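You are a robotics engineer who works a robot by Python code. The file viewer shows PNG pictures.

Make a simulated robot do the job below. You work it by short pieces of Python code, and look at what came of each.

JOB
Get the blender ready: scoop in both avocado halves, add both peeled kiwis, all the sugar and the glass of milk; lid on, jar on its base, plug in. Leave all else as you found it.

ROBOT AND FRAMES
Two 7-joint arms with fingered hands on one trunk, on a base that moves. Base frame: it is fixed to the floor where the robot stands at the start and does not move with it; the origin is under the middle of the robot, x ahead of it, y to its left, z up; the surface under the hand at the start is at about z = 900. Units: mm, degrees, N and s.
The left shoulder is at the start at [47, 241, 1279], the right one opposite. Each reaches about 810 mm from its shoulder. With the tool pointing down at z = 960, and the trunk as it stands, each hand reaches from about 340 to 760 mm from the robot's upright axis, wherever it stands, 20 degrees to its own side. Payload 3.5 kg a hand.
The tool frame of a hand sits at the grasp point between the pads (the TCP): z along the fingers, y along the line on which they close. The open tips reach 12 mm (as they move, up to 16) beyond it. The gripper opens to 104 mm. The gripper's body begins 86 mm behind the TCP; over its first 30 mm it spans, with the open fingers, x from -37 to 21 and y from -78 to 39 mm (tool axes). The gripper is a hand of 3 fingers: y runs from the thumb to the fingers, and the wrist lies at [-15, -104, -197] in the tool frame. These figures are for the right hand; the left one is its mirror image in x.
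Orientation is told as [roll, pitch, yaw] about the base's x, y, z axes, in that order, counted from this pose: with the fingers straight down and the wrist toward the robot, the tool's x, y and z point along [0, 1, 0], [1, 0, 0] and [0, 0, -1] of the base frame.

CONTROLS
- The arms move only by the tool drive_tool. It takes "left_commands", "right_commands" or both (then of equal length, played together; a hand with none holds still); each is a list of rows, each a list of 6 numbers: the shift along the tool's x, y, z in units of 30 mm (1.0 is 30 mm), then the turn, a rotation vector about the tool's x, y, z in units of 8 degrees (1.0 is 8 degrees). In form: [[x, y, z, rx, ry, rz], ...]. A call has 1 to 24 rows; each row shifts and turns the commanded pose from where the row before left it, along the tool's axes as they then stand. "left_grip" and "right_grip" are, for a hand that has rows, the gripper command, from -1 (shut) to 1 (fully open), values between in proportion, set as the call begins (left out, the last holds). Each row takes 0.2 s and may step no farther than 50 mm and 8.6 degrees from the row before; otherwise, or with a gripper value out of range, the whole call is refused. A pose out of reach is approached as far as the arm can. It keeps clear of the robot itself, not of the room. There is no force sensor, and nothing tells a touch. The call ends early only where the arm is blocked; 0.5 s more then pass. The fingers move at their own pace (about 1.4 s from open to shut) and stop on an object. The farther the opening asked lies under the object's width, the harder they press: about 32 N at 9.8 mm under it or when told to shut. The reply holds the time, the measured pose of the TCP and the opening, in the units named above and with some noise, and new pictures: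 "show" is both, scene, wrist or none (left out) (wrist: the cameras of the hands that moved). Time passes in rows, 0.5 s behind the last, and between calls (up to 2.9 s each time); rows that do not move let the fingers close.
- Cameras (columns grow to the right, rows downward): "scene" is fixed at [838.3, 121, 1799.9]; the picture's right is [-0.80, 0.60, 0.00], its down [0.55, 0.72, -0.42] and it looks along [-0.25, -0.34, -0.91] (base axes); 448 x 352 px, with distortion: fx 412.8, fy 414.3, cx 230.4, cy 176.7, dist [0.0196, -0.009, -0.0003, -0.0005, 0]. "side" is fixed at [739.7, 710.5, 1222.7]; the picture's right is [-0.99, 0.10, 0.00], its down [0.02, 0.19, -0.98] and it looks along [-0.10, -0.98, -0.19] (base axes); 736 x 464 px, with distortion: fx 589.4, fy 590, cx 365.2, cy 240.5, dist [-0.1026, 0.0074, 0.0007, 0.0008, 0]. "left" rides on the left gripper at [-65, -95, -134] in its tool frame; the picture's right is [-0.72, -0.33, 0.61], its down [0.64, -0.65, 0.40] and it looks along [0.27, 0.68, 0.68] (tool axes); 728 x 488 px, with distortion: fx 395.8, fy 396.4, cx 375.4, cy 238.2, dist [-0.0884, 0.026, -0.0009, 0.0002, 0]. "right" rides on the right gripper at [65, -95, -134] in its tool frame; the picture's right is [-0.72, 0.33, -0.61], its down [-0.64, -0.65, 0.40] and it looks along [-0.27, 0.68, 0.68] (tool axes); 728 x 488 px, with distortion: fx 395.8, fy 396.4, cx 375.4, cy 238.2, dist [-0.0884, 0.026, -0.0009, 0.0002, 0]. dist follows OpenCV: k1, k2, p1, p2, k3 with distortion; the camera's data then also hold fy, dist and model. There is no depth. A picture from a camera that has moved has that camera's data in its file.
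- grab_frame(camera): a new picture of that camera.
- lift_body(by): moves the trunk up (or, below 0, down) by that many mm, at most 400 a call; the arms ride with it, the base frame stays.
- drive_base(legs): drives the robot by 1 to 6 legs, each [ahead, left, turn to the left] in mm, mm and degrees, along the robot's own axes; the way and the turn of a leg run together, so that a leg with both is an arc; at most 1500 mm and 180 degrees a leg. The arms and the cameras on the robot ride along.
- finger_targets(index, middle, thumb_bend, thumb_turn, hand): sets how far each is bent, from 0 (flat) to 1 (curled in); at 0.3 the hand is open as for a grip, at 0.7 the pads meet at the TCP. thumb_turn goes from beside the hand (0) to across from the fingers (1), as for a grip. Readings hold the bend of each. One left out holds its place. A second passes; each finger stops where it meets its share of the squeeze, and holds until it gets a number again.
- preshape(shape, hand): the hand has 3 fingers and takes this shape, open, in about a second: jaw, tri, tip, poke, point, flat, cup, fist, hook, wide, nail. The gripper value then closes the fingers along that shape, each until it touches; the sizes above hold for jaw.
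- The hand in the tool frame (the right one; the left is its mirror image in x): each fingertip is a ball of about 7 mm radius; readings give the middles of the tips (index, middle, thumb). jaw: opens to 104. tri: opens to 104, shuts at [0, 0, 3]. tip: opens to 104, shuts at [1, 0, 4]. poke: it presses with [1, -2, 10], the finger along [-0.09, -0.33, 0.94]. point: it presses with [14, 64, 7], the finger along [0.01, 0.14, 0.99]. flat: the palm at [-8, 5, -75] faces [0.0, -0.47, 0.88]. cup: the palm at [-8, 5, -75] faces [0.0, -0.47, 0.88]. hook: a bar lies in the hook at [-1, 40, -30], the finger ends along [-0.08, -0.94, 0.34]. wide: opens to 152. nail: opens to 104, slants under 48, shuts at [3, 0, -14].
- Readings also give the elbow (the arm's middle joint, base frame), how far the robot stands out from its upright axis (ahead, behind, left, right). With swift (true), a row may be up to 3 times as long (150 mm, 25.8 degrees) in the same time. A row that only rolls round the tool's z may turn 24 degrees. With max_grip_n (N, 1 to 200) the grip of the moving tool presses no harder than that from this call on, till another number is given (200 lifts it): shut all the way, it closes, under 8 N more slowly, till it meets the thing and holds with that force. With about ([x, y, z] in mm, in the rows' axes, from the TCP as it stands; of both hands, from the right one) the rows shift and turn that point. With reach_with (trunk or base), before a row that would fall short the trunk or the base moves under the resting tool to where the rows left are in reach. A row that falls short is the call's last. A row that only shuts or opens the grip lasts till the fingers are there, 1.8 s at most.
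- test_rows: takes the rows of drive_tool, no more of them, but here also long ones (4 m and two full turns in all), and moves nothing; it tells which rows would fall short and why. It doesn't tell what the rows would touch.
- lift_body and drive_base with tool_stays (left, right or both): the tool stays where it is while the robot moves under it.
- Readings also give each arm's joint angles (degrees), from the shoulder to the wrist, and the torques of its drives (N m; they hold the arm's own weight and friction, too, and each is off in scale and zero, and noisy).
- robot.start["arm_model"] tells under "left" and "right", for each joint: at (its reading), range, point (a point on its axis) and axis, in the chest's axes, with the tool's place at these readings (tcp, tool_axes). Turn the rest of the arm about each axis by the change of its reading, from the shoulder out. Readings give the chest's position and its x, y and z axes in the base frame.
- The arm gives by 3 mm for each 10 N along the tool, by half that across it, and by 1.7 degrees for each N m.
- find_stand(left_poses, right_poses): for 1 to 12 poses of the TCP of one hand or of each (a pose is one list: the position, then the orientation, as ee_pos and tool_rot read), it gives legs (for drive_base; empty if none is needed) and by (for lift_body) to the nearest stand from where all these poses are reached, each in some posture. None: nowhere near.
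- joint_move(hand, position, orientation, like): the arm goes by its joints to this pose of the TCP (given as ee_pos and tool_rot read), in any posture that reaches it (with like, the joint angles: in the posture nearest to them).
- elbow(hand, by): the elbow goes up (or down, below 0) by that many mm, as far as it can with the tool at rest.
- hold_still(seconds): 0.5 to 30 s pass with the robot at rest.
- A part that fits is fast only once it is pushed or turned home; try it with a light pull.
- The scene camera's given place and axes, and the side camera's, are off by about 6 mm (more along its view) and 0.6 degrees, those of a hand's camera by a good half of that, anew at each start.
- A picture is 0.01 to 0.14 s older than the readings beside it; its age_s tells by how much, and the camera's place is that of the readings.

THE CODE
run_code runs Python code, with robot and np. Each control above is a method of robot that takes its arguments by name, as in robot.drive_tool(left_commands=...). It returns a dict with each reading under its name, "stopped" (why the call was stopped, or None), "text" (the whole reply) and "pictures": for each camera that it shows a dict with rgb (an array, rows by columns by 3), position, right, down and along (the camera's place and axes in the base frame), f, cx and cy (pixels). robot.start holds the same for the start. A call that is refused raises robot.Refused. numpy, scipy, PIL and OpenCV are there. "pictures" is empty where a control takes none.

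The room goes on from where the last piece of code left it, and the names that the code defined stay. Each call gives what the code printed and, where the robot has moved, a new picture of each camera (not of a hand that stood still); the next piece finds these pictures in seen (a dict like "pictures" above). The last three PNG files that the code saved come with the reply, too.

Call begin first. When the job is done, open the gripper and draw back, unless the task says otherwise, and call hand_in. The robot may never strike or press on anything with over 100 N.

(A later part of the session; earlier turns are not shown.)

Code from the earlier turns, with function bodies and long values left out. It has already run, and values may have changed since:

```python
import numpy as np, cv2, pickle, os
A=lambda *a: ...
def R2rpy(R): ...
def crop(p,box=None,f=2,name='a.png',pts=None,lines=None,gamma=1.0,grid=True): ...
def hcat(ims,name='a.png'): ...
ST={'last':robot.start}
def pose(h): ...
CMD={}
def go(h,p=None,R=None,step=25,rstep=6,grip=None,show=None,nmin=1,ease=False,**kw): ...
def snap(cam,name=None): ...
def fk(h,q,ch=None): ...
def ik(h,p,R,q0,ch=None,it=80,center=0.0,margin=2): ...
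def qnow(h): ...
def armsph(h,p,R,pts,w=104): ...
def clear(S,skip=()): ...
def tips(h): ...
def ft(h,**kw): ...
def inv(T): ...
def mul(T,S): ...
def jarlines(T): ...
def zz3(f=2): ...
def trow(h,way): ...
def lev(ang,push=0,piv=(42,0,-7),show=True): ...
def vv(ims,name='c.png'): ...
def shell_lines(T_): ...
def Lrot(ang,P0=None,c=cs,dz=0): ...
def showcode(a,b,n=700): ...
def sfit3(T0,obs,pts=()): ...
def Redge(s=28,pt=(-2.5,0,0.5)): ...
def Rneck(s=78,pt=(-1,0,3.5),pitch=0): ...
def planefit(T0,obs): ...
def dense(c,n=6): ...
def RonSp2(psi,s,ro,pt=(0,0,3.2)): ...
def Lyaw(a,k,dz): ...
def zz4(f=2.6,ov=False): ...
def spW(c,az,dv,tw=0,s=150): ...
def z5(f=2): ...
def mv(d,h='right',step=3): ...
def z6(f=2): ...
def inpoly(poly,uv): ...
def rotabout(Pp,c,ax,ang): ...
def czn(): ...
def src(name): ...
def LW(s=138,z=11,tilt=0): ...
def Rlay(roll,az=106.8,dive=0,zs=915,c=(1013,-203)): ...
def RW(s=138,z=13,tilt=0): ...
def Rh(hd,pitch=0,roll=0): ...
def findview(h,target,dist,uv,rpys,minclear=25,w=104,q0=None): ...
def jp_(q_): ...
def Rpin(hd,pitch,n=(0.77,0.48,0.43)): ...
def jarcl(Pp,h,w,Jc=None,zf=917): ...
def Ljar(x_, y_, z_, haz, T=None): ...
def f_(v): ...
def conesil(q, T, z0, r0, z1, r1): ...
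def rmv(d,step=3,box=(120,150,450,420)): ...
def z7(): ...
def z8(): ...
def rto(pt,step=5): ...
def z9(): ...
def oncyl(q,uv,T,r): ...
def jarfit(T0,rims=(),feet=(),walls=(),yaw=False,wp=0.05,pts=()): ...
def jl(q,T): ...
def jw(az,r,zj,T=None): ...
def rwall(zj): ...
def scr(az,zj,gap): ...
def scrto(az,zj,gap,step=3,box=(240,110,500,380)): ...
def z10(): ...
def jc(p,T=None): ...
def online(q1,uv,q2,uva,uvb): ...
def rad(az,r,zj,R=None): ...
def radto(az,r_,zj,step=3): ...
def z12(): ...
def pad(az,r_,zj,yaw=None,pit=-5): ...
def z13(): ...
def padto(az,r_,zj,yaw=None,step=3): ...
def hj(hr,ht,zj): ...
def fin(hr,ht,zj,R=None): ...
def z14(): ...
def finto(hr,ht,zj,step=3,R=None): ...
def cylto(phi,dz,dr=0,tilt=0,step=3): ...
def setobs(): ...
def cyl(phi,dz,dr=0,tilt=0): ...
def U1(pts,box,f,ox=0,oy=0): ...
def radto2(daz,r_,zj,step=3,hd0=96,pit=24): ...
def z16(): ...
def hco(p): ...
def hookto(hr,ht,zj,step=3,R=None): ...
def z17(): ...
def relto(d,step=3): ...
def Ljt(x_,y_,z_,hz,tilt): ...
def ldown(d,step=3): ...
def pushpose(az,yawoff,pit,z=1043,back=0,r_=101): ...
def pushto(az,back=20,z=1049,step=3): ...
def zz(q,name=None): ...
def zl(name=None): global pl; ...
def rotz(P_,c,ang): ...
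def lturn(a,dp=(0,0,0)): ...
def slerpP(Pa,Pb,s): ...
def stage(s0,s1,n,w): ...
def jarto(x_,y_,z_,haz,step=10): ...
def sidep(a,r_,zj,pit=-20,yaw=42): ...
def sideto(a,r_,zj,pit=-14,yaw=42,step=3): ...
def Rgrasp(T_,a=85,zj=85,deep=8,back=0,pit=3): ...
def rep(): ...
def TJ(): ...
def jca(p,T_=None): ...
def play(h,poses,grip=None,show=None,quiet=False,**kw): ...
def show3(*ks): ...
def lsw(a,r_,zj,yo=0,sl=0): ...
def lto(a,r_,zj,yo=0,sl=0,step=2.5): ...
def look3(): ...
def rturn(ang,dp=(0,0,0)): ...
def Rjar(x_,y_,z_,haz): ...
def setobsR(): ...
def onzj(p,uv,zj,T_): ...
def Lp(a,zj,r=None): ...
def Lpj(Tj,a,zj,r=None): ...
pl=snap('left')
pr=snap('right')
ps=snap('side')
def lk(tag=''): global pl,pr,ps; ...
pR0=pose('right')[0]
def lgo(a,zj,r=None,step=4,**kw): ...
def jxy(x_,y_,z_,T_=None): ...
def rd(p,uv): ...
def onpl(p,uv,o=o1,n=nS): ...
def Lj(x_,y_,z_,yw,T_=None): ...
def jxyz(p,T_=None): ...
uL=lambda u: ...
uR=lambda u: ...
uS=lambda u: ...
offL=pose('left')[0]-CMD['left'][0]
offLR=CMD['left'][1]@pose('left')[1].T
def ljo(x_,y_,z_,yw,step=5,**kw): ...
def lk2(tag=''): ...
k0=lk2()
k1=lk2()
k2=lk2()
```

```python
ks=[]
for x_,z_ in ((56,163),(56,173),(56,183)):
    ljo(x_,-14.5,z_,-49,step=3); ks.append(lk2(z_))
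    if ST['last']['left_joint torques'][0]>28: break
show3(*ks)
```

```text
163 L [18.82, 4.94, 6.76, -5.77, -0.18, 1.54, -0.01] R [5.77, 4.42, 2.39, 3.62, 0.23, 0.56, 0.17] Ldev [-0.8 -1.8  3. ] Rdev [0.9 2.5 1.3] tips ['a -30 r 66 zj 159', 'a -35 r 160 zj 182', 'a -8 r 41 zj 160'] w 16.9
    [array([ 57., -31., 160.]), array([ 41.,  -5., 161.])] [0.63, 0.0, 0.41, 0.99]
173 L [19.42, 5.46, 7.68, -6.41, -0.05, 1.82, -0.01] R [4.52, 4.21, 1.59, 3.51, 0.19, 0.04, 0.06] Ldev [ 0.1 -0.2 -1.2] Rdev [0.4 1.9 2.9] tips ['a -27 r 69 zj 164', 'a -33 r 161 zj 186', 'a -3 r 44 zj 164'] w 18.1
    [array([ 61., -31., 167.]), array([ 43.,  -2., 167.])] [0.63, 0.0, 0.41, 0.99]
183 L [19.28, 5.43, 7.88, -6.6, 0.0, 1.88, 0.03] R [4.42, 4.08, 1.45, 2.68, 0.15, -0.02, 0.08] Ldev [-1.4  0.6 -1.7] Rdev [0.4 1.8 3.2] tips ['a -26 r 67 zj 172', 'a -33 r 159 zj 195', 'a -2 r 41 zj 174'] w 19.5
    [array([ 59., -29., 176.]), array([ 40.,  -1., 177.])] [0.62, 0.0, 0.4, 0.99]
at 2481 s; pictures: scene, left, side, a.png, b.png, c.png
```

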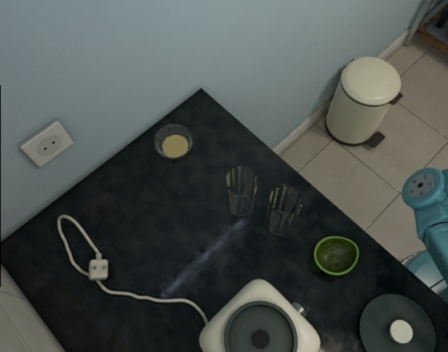

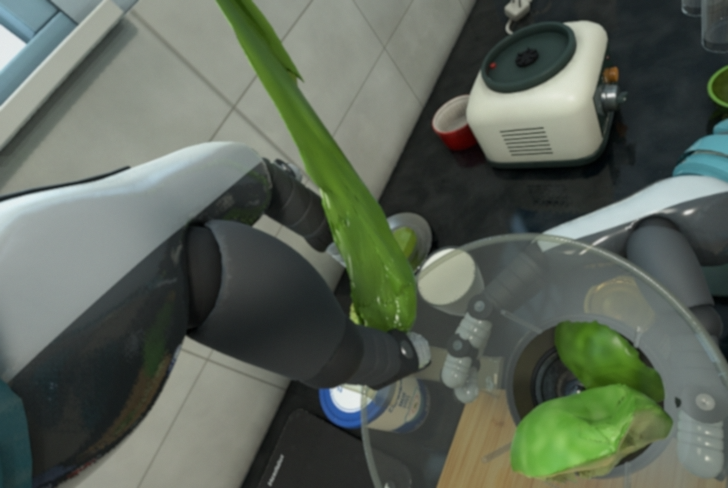

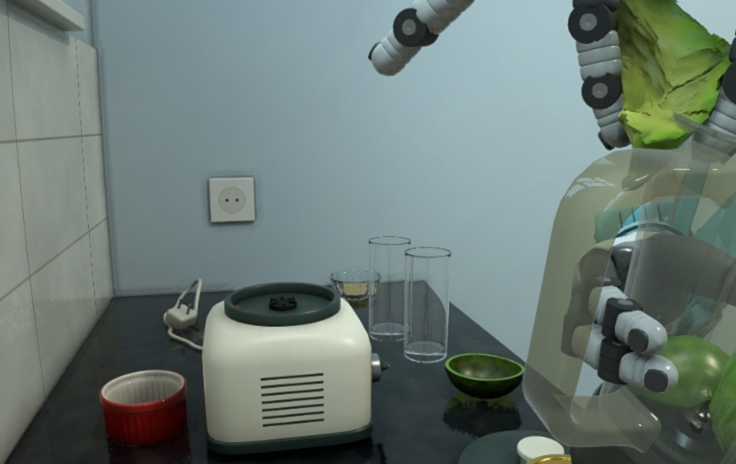

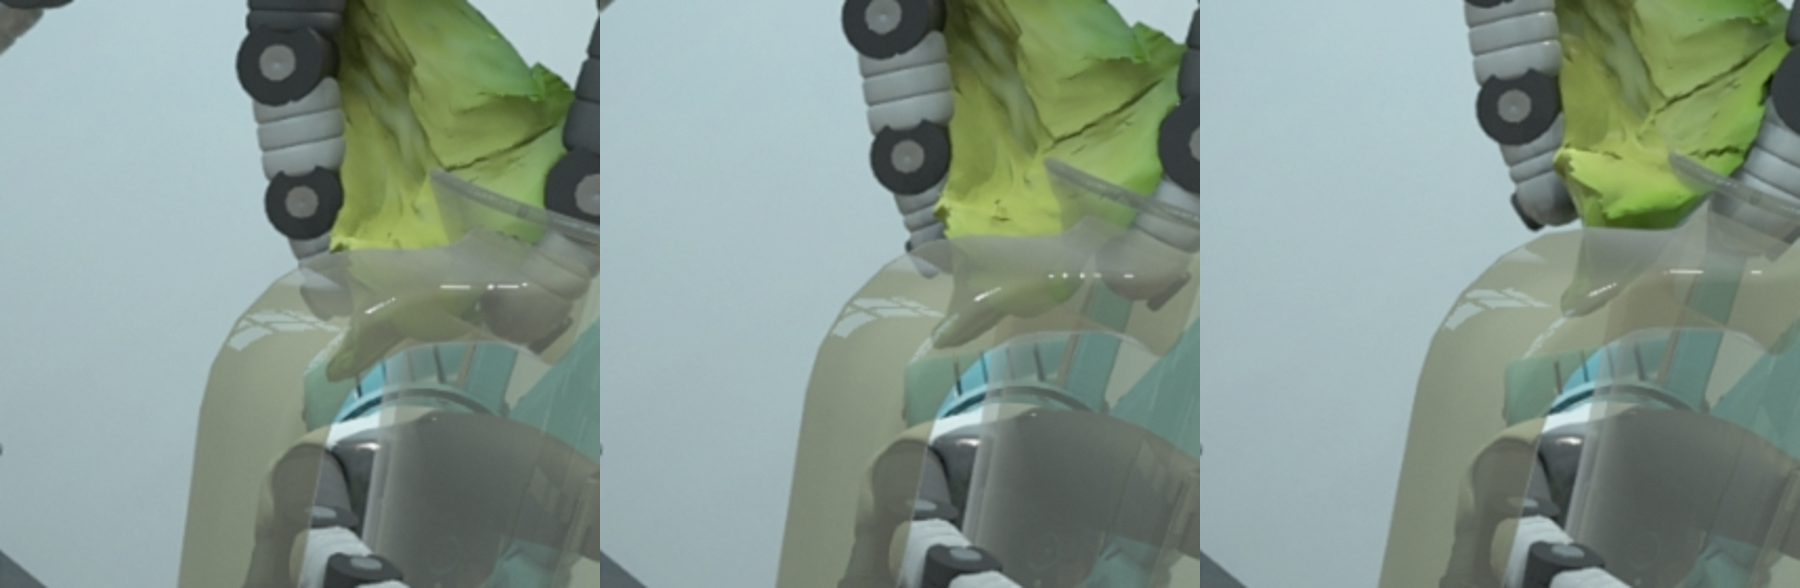

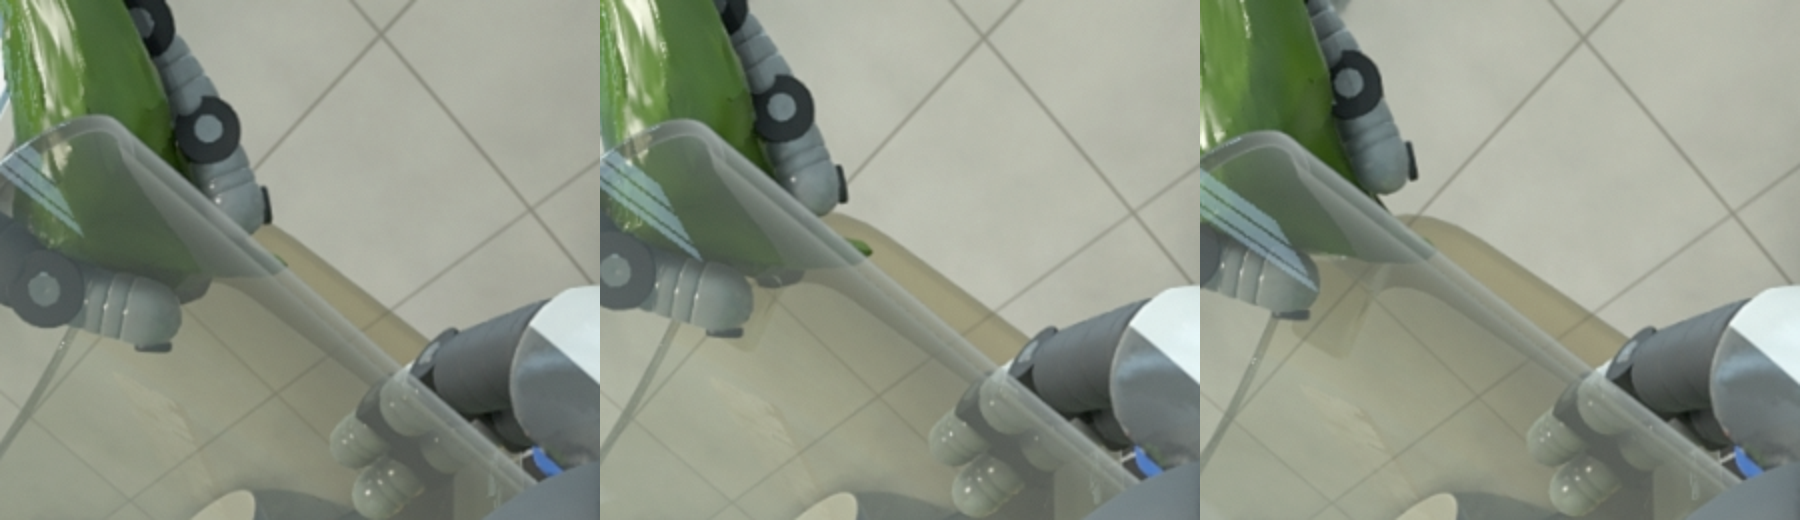

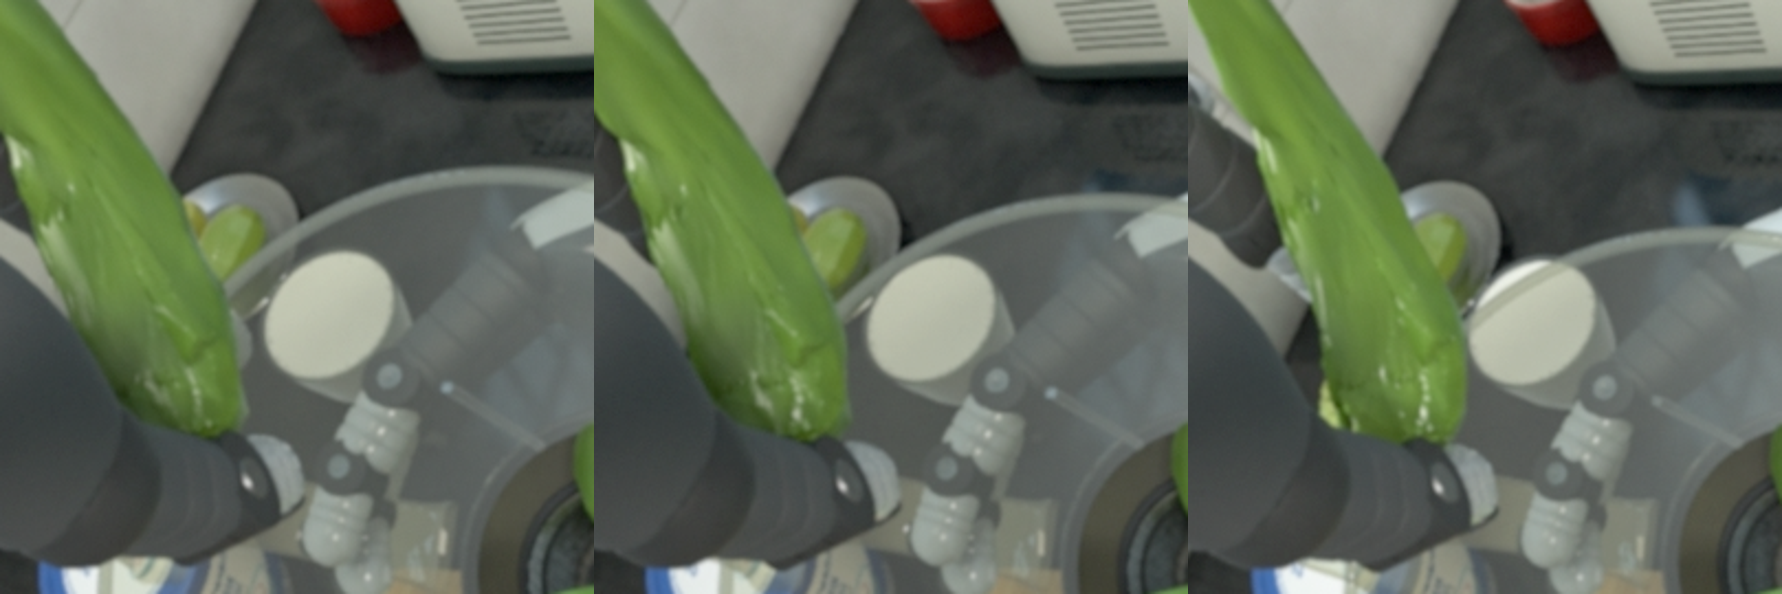

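```python
print(ST['last']['right_fingertips'],ST['last']['right_bend'])
crop(pr,None,1.7,'a.png',lines=jarlines(TJ()))
crop(pl,(250,150,728,488),2.4,'b.png',gamma=0.75,lines=jarlines(TJ()))
crop(ps,(480,0,736,464),2.4,'c.png',gamma=0.8,lines=jarlines(TJ()))
```

```text
[[6.4, 62.2, -1.1], [-8.0, 58.3, 4.1], [-6.1, -52.5, 1.8]] [0.3, 0.3, 0.4, 1.0]
at 2481 s; pictures: a.png, b.png, c.png
```

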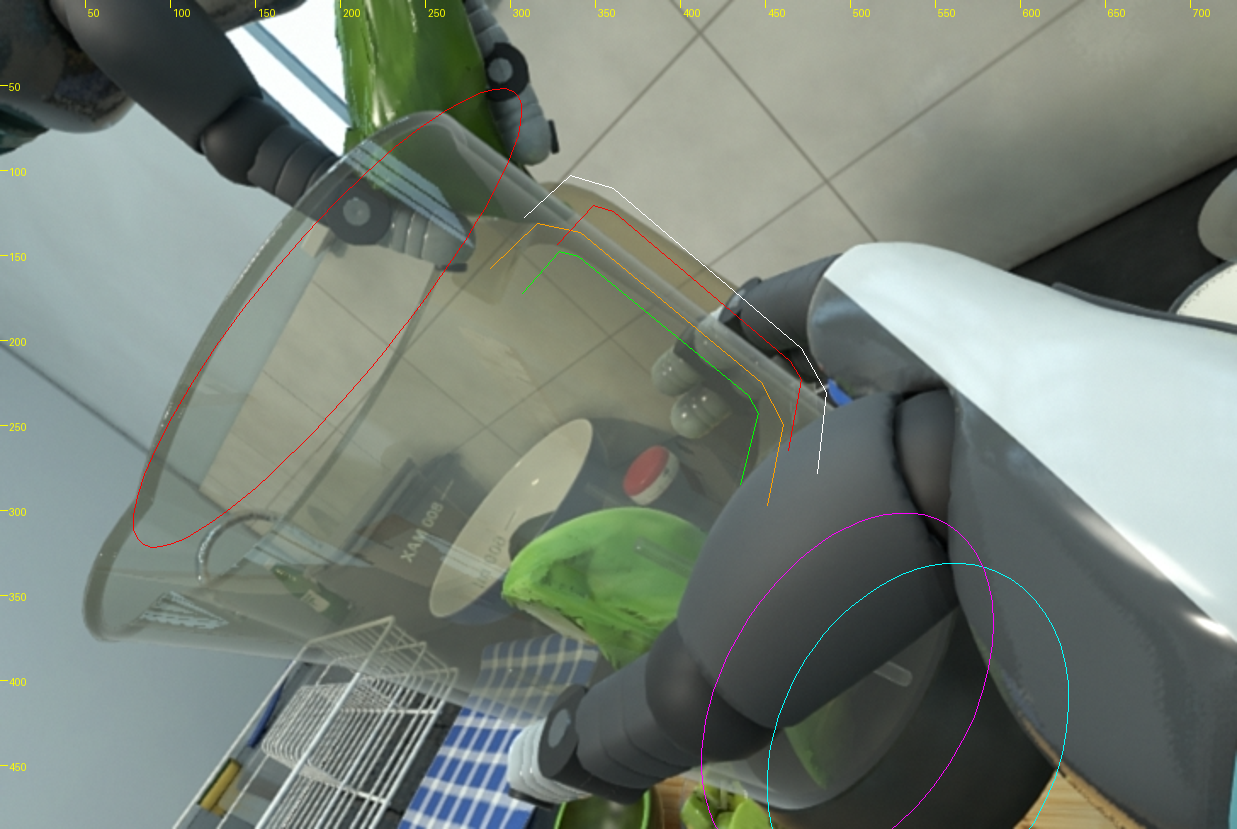

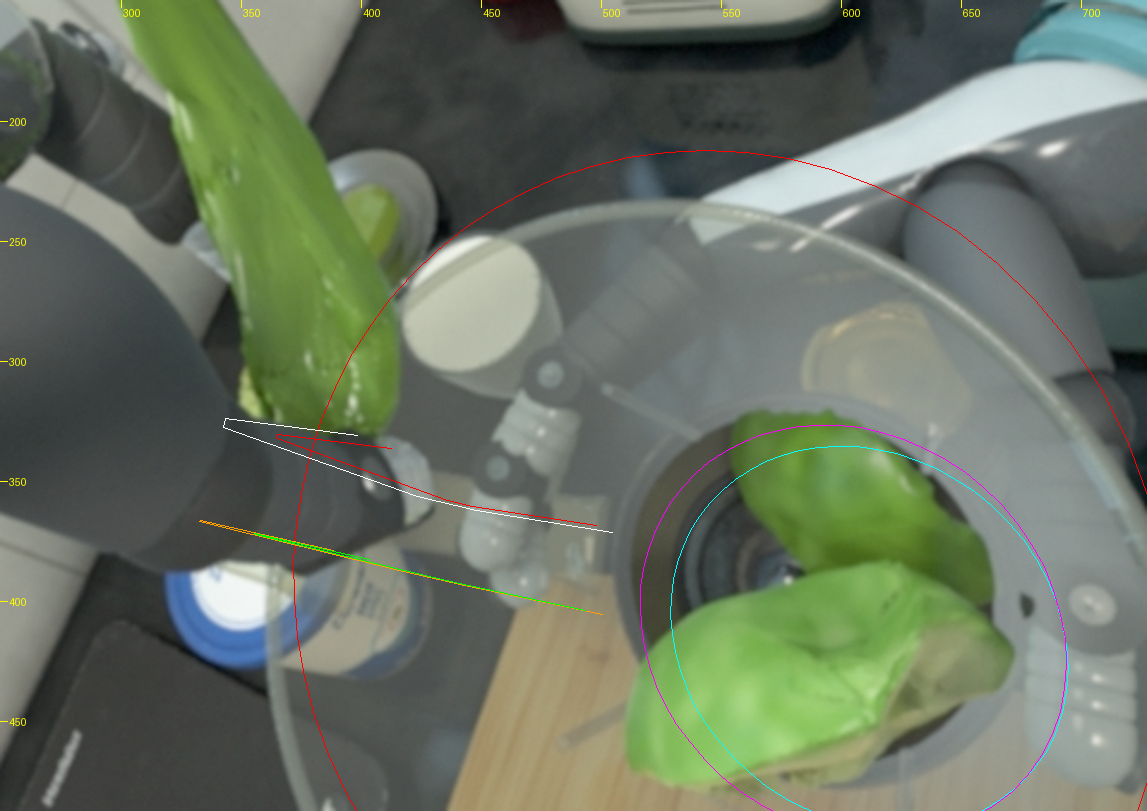

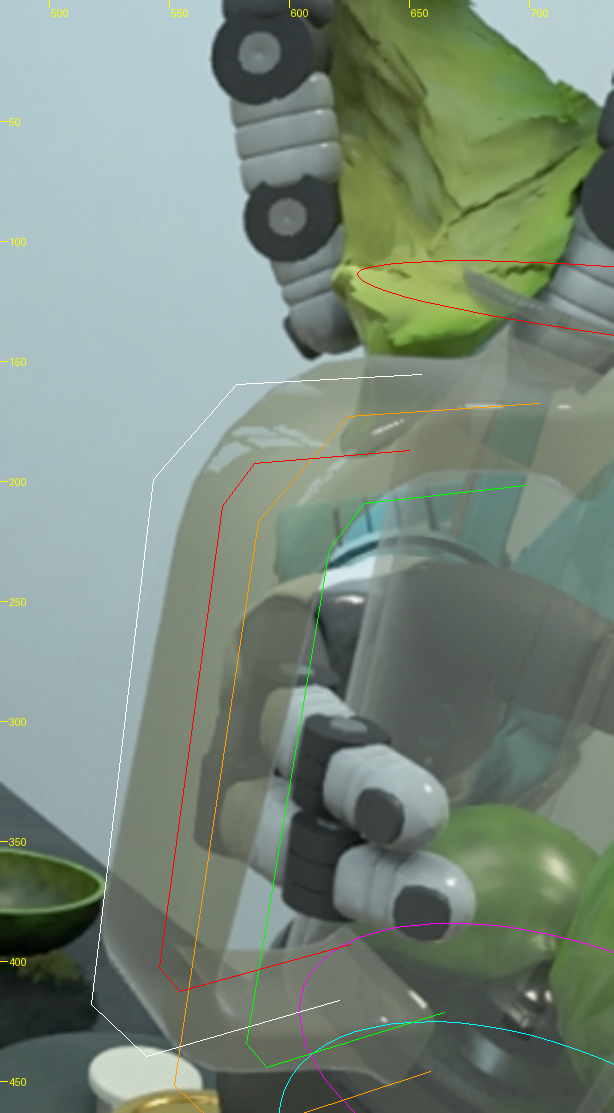

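```python
def lk3(tag=''):
    global pl,pr,ps
    r=ST['last']
    print(tag,'L',r['left_joint torques'],'R',r['right_joint torques'],'Ldev',(pose('left')[0]-CMD['left'][0]-offL).round(1),'Rdev',(pose('right')[0]-pR0).round(1),[jxyz(t) for t in tips('left')[[0,2]]],'w',r['left_gripper_width'])
    ps=snap('side'); pr=snap('right'); pl=snap('left')
    return crop(ps,(500,0,736,240),2.5,None,gamma=0.8,grid=False),crop(pr,(130,0,390,220),2.3,None,gamma=0.8,grid=False),crop(pl,(250,100,550,400),2,None,gamma=0.75,grid=False)
ks=[]
for x_,z_ in ((54,190),(52,197),(50,204)):
    ljo(x_,-13.5,z_,-49,step=3); ks.append(lk3(z_))
    if ST['last']['right_joint torques'][5]>1.5: break
show3(*ks)
```

```text
190 L [14.65, 2.84, 4.92, -2.57, 0.14, 0.66, -0.05] R [9.84, 2.56, 4.03, 5.89, 0.32, 2.1, 0.11] Ldev [-0.6  0.   3.6] Rdev [0.8 1.9 1.8] [array([ 58., -28., 189.]), array([ 40.,  -1., 189.])] w 18.0
at 2482 s; pictures: scene, left, side, a.png, b.png, c.png
```

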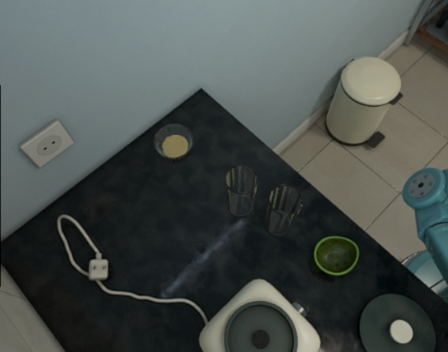

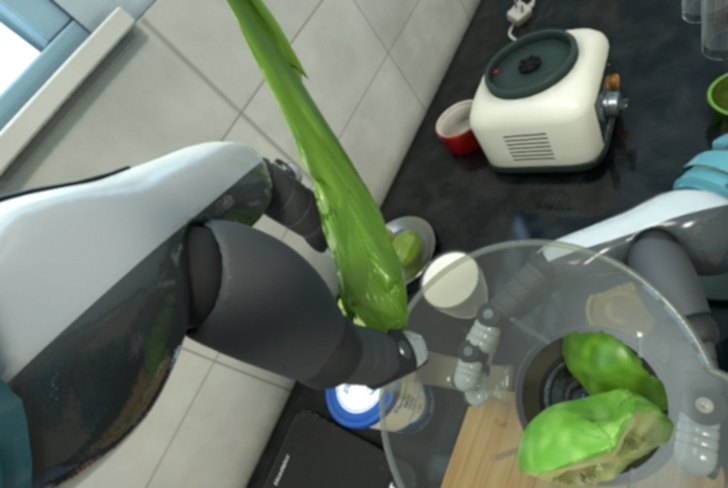

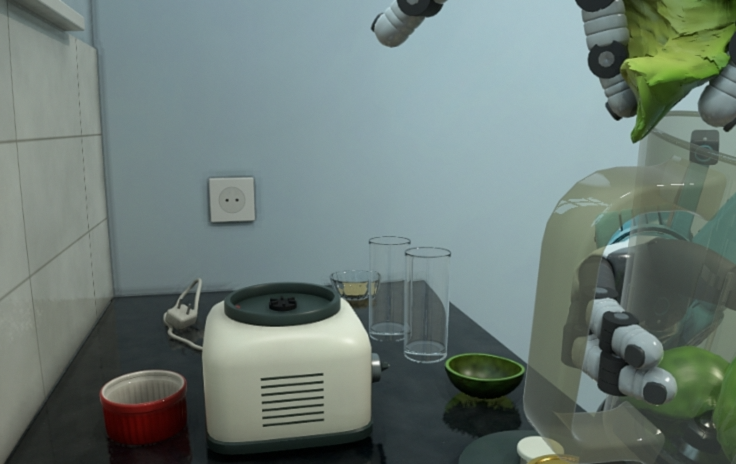

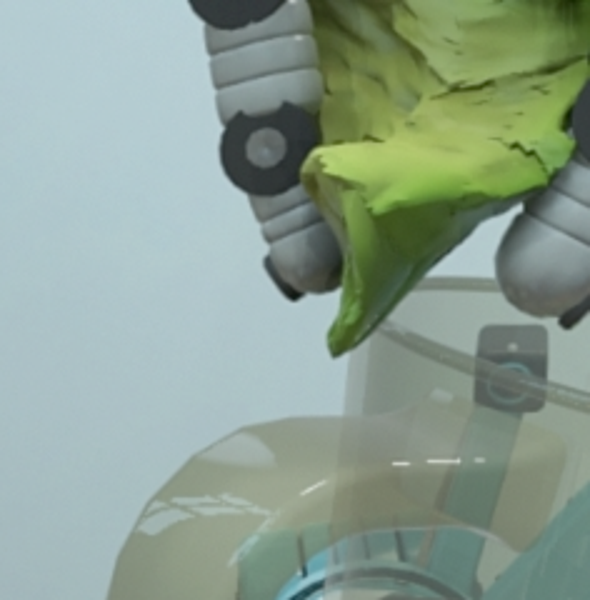

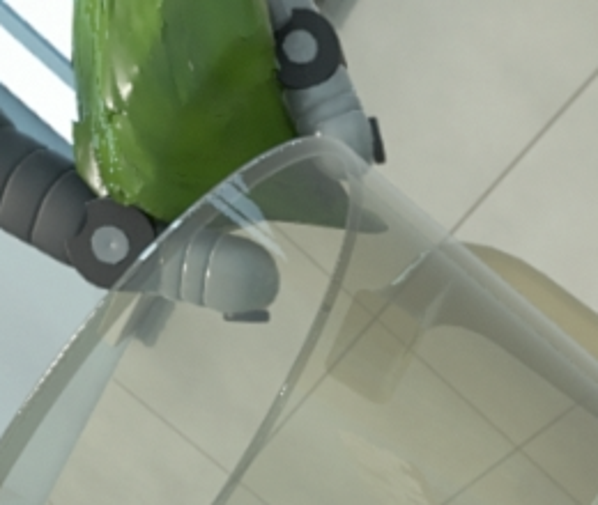

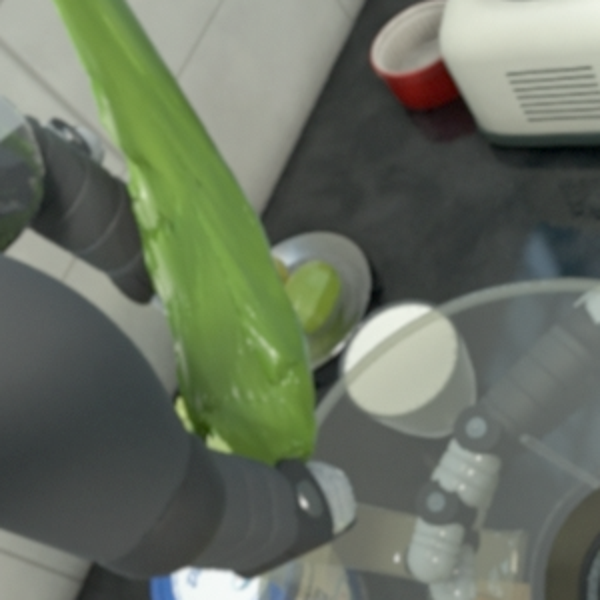

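```python
ljo(54,-13.5,212,-49,step=5); ljo(5,12,214,-49,step=6); k=lk3()
crop(pr,None,1.7,'a.png',lines=jarlines(TJ())[:2])
crop(pl,None,1.7,'b.png',gamma=0.75,lines=jarlines(TJ())[:2])
crop(ps,(480,0,736,464),2,'c.png',gamma=0.8)
```

```text
L [13.54, 2.41, 5.17, -3.06, 0.05, 0.72, 0.01] R [9.7, 2.59, 4.28, 6.2, 0.32, 2.07, 0.05] Ldev [ 0.4 -0.5  3.3] Rdev [0.6 1.8 2.1] [array([ 10.,  -3., 212.]), array([ -9.,  24., 212.])] w 17.9
at 2485 s; pictures: scene, left, side, a.png, b.png, c.png
```

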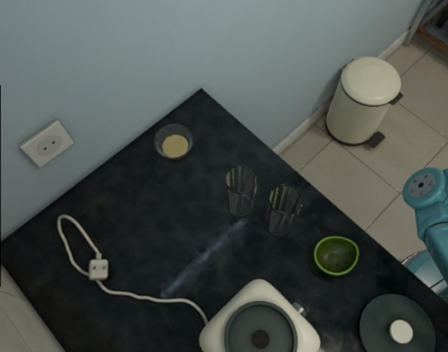

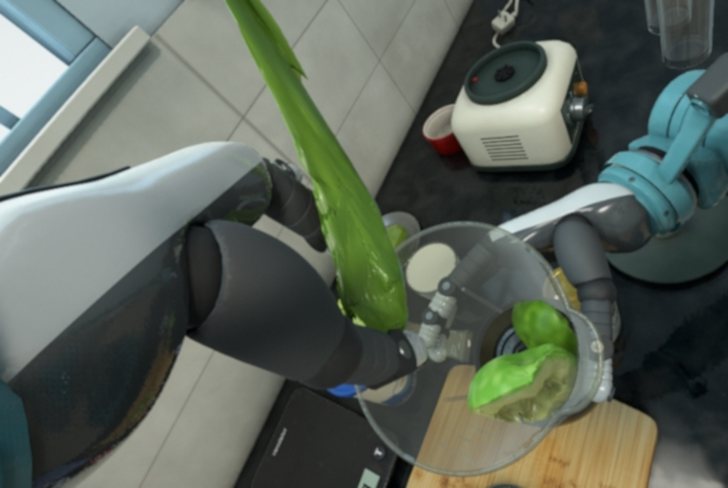

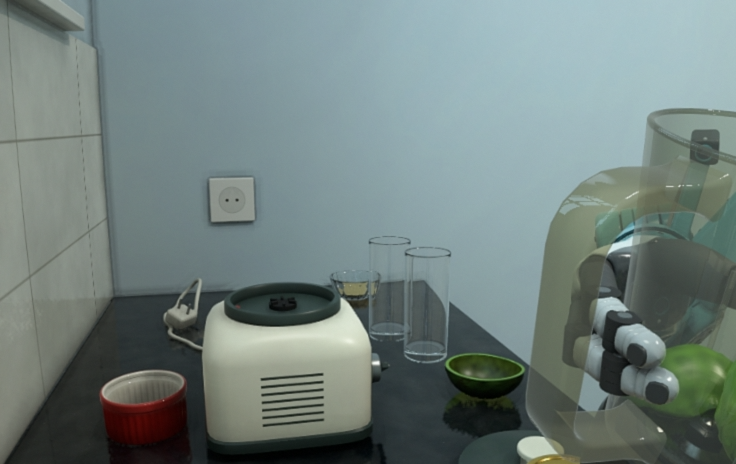

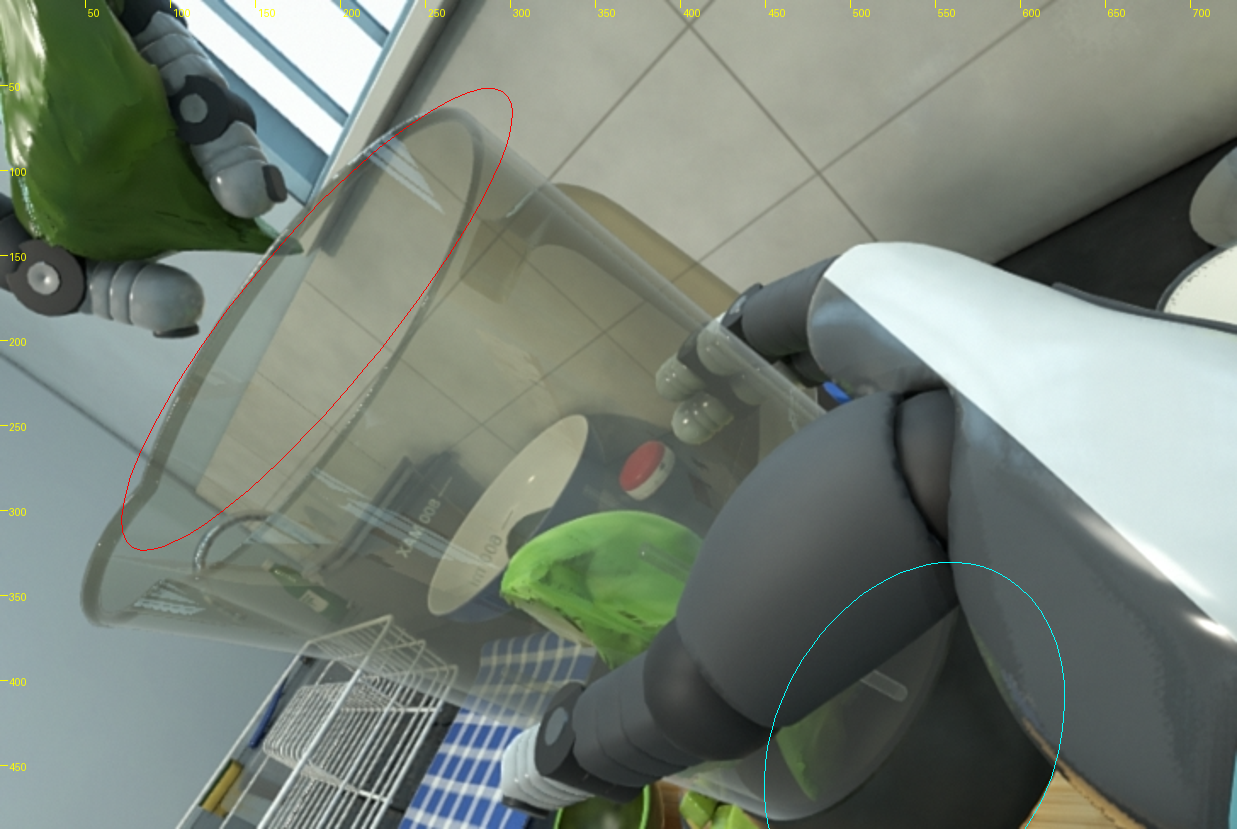

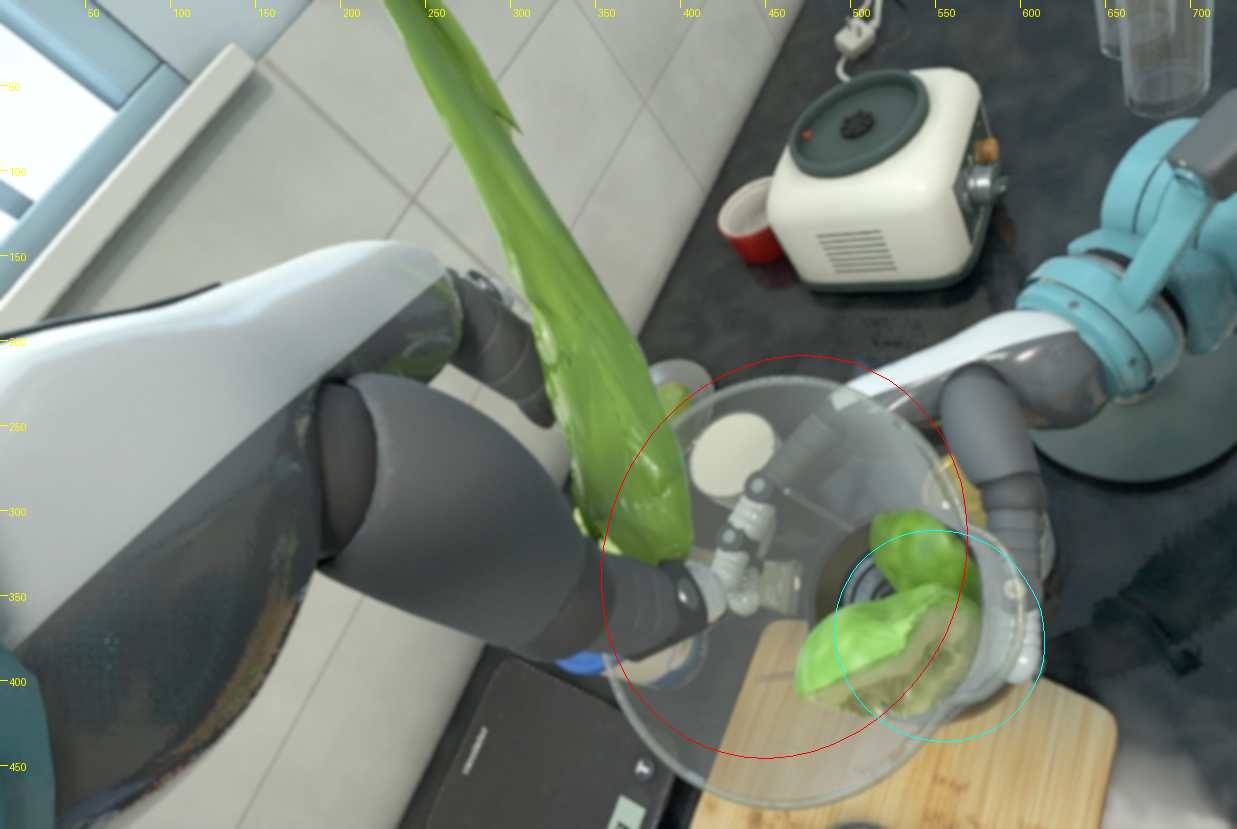

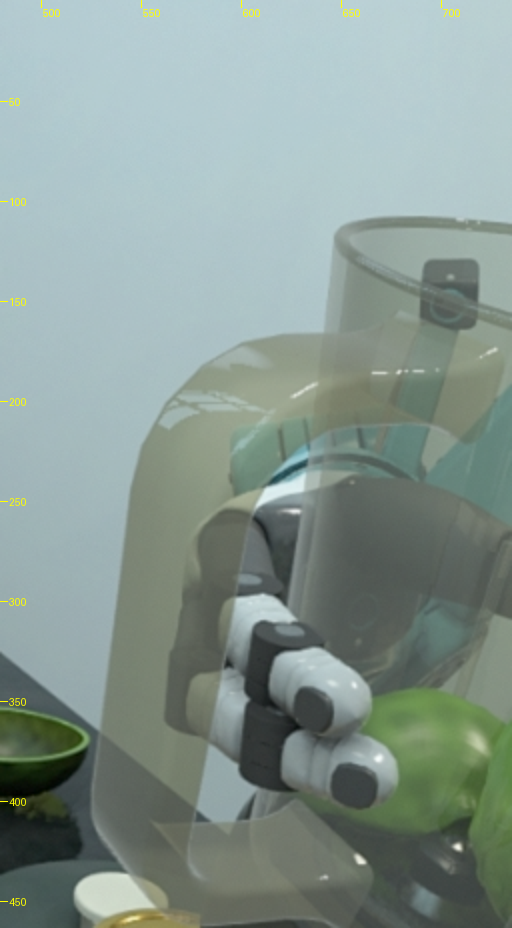

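```python
F=(0,0,728,488)
ra=U1([(800,377),(730,392),(690,425),(880,405),(940,460),(975,520),(612,680),(660,760),(730,798),(800,806),(870,785),(930,735)],F,1.7)
rb=U1([(445,108),(400,125),(340,178),(270,260),(200,360),(150,460),(478,150),(465,230),(420,320),(350,420),(280,500),(200,565)],F,1.7)
rc=U1([(336,235),(360,221),(420,216),(500,222),(370,268),(440,300),(500,322)],(480,0,736,464),2)
wb=U1([(480,128),(560,190),(700,310),(810,405),(160,638),(290,660)],F,1.7)
Tn=jarfit(TJ(),rims=[(pl,ra),(pr,rb),(ps,rc)],walls=[(pr,wb[:4])],wp=0.02); print(Tn)
JinR=mul(inv(pose('right')),Tn); TJ0=Tn
print([jca(t) for t in tips('right')],[jxyz(t) for t in tips('left')])
pj,Rj=Rjar(*(Tn[0]+Tn[1][:,2]*174-A(0,0,174)),15); print(pj,R2rpy(Rj),trow('right',[(pj,Rj)])[:200])
q_,e_=ik('right',pj,Rj,qnow('right'),None,it=100); print(np.round(q_),e_,{k:v for k,v in clear(armsph('right',pj,Rj,fk('right',q_)[2],110),('jar','jarh')).items() if v[0]<80})
hcat([crop(pr,(30,30,600,488),1.7,None,lines=jarlines(Tn)),crop(pl,(330,180,650,488),2.5,None,gamma=0.75,lines=jarlines(Tn))],'a.png')
```

```text
[-1.8  3.8 -2.2 -4.7 -2.1] rms 3.76
(array([ 554.14,  484.09, 1044.42]), array([[-0.97,  0.25, -0.02],
       [-0.25, -0.94,  0.22],
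       [ 0.04,  0.21,  0.98]]))
['a -1 r 61 zj 97', 'a 6 r 59 zj 86', 'a 166 r 55 zj 89'] [array([ 11., -16., 211.]), array([ 85., -77., 229.]), array([ -7.,  11., 214.])]
[ 549.68  526.58 1133.72] [100.75   0.64   9.59] every row is in reach
right fingertips at the last pose, as now bent (base frame): [[613.0, 537.0, 1139.0], [608.0, 543.0, 1127.0], [498.0, 522.0, 1132.0]]
[ 12.  31. -19. 121.  64. -17.  70.] 0.010196576588695109 {'honey': (56, 'hand1')}
at 2485 s; pictures: scene, side, a.png
```

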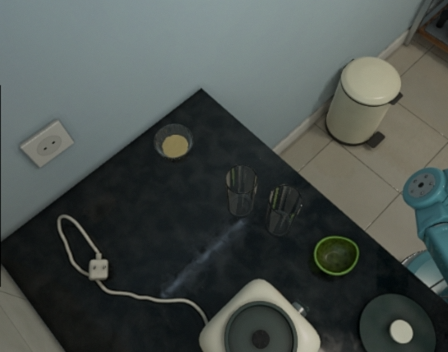

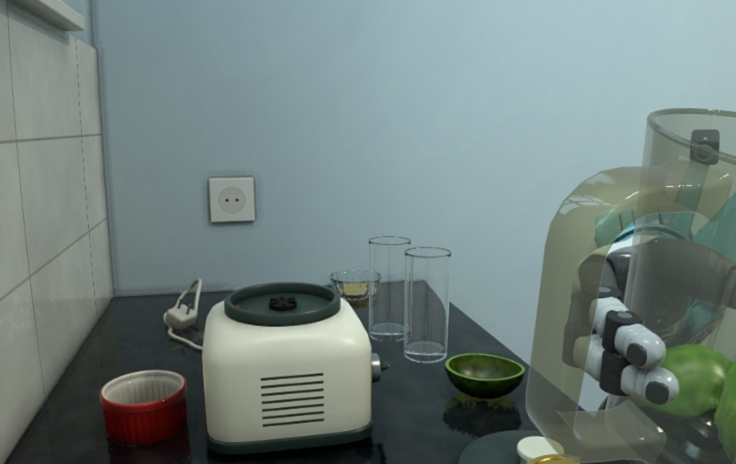

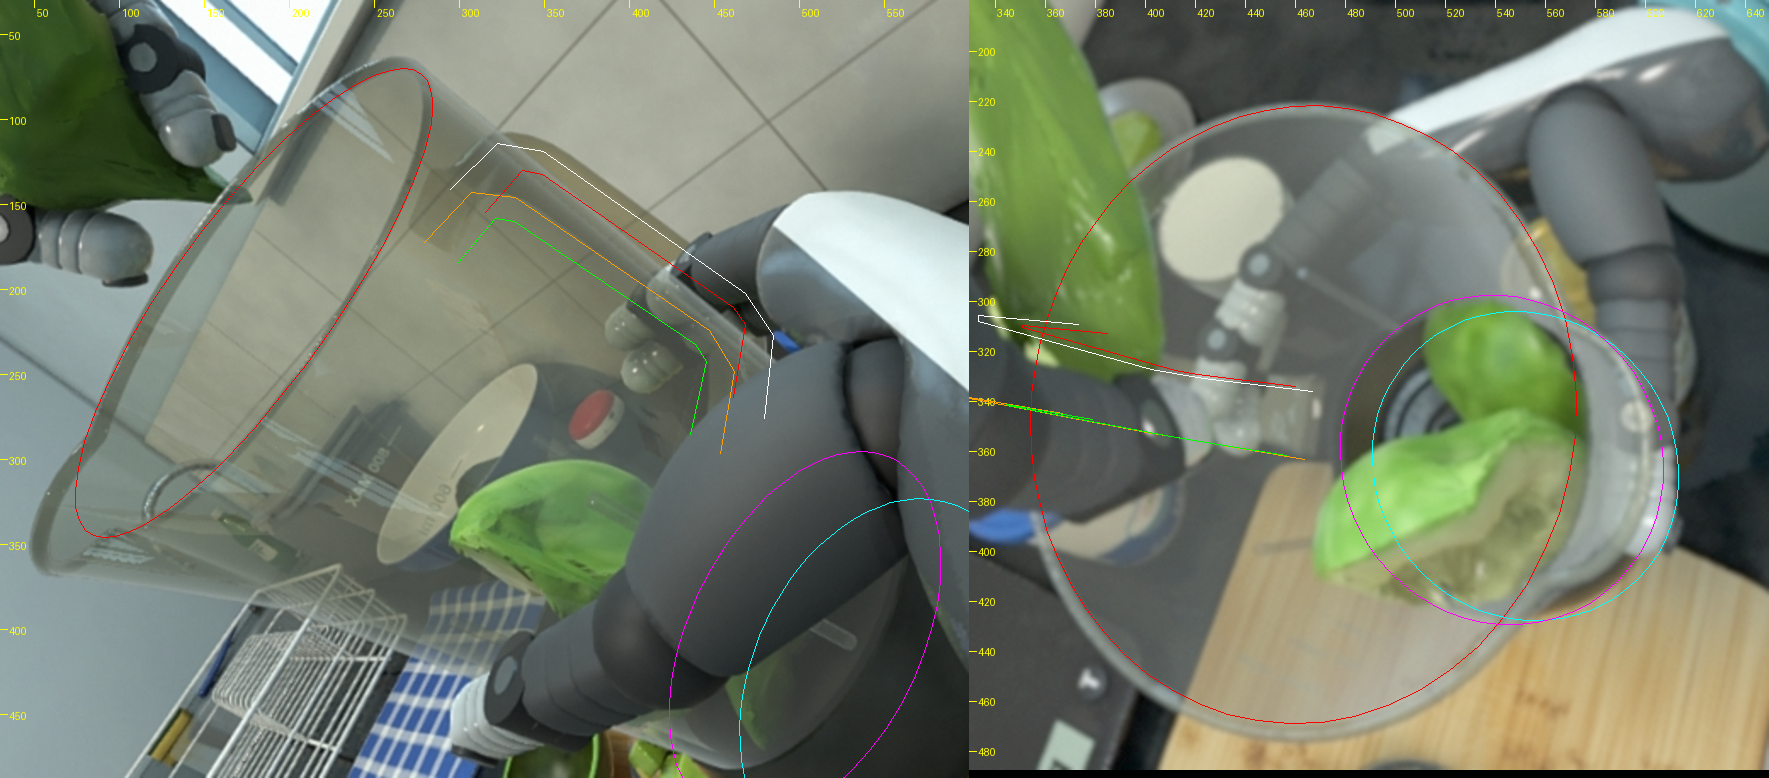

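```python
pm,Rm=pose('right'); pc,Rc=CMD['right']
go('right',pc+(pj-pm),Rj@Rm.T@Rc,step=3,rstep=1.5)
pR0=pose('right')[0]; TJ0=TJ(); print(TJ0)
pt,Rt=Lj(8,2,182,-49); Rl=pose('left')[1]
go('left',pt-offL,None,step=4); k0=lk3()
crop(pl,(250,100,728,488),2,'c.png',gamma=0.75,lines=jarlines(TJ())[:2])
crop(pr,(0,0,620,488),1.6,'b.png',lines=jarlines(TJ())[:2])
```

```text
right at [ 548.   527.  1133.3] [100.8   0.6   9.3] w 102.0 err [2.17 1.91 3.14] [-0.04  0.23 -0.66]
(array([ 549.27,  522.36, 1039.82]), array([[-0.97,  0.25, -0.  ],
       [-0.25, -0.97, -0.  ],
       [-0.  , -0.  ,  1.  ]]))
left at [ 556.3  525.2 1225.6] [ -7.   -3.5 -34.2] w 17.9 err [ 0.21 -0.33  2.77] [ 0.29 -0.23  0.15]
 L [13.61, 2.02, 5.3, -3.25, 0.06, 0.68, -0.02] R [9.6, 2.0, 3.54, 7.1, 0.33, 1.91, 0.07] Ldev [-0.1 -0.9  3.8] Rdev [0.  0.1 0. ] [array([ 12., -13., 182.]), array([ -6.,  13., 180.])] w 17.9
at 2490 s; pictures: scene, right, left, side, c.png, b.png
```

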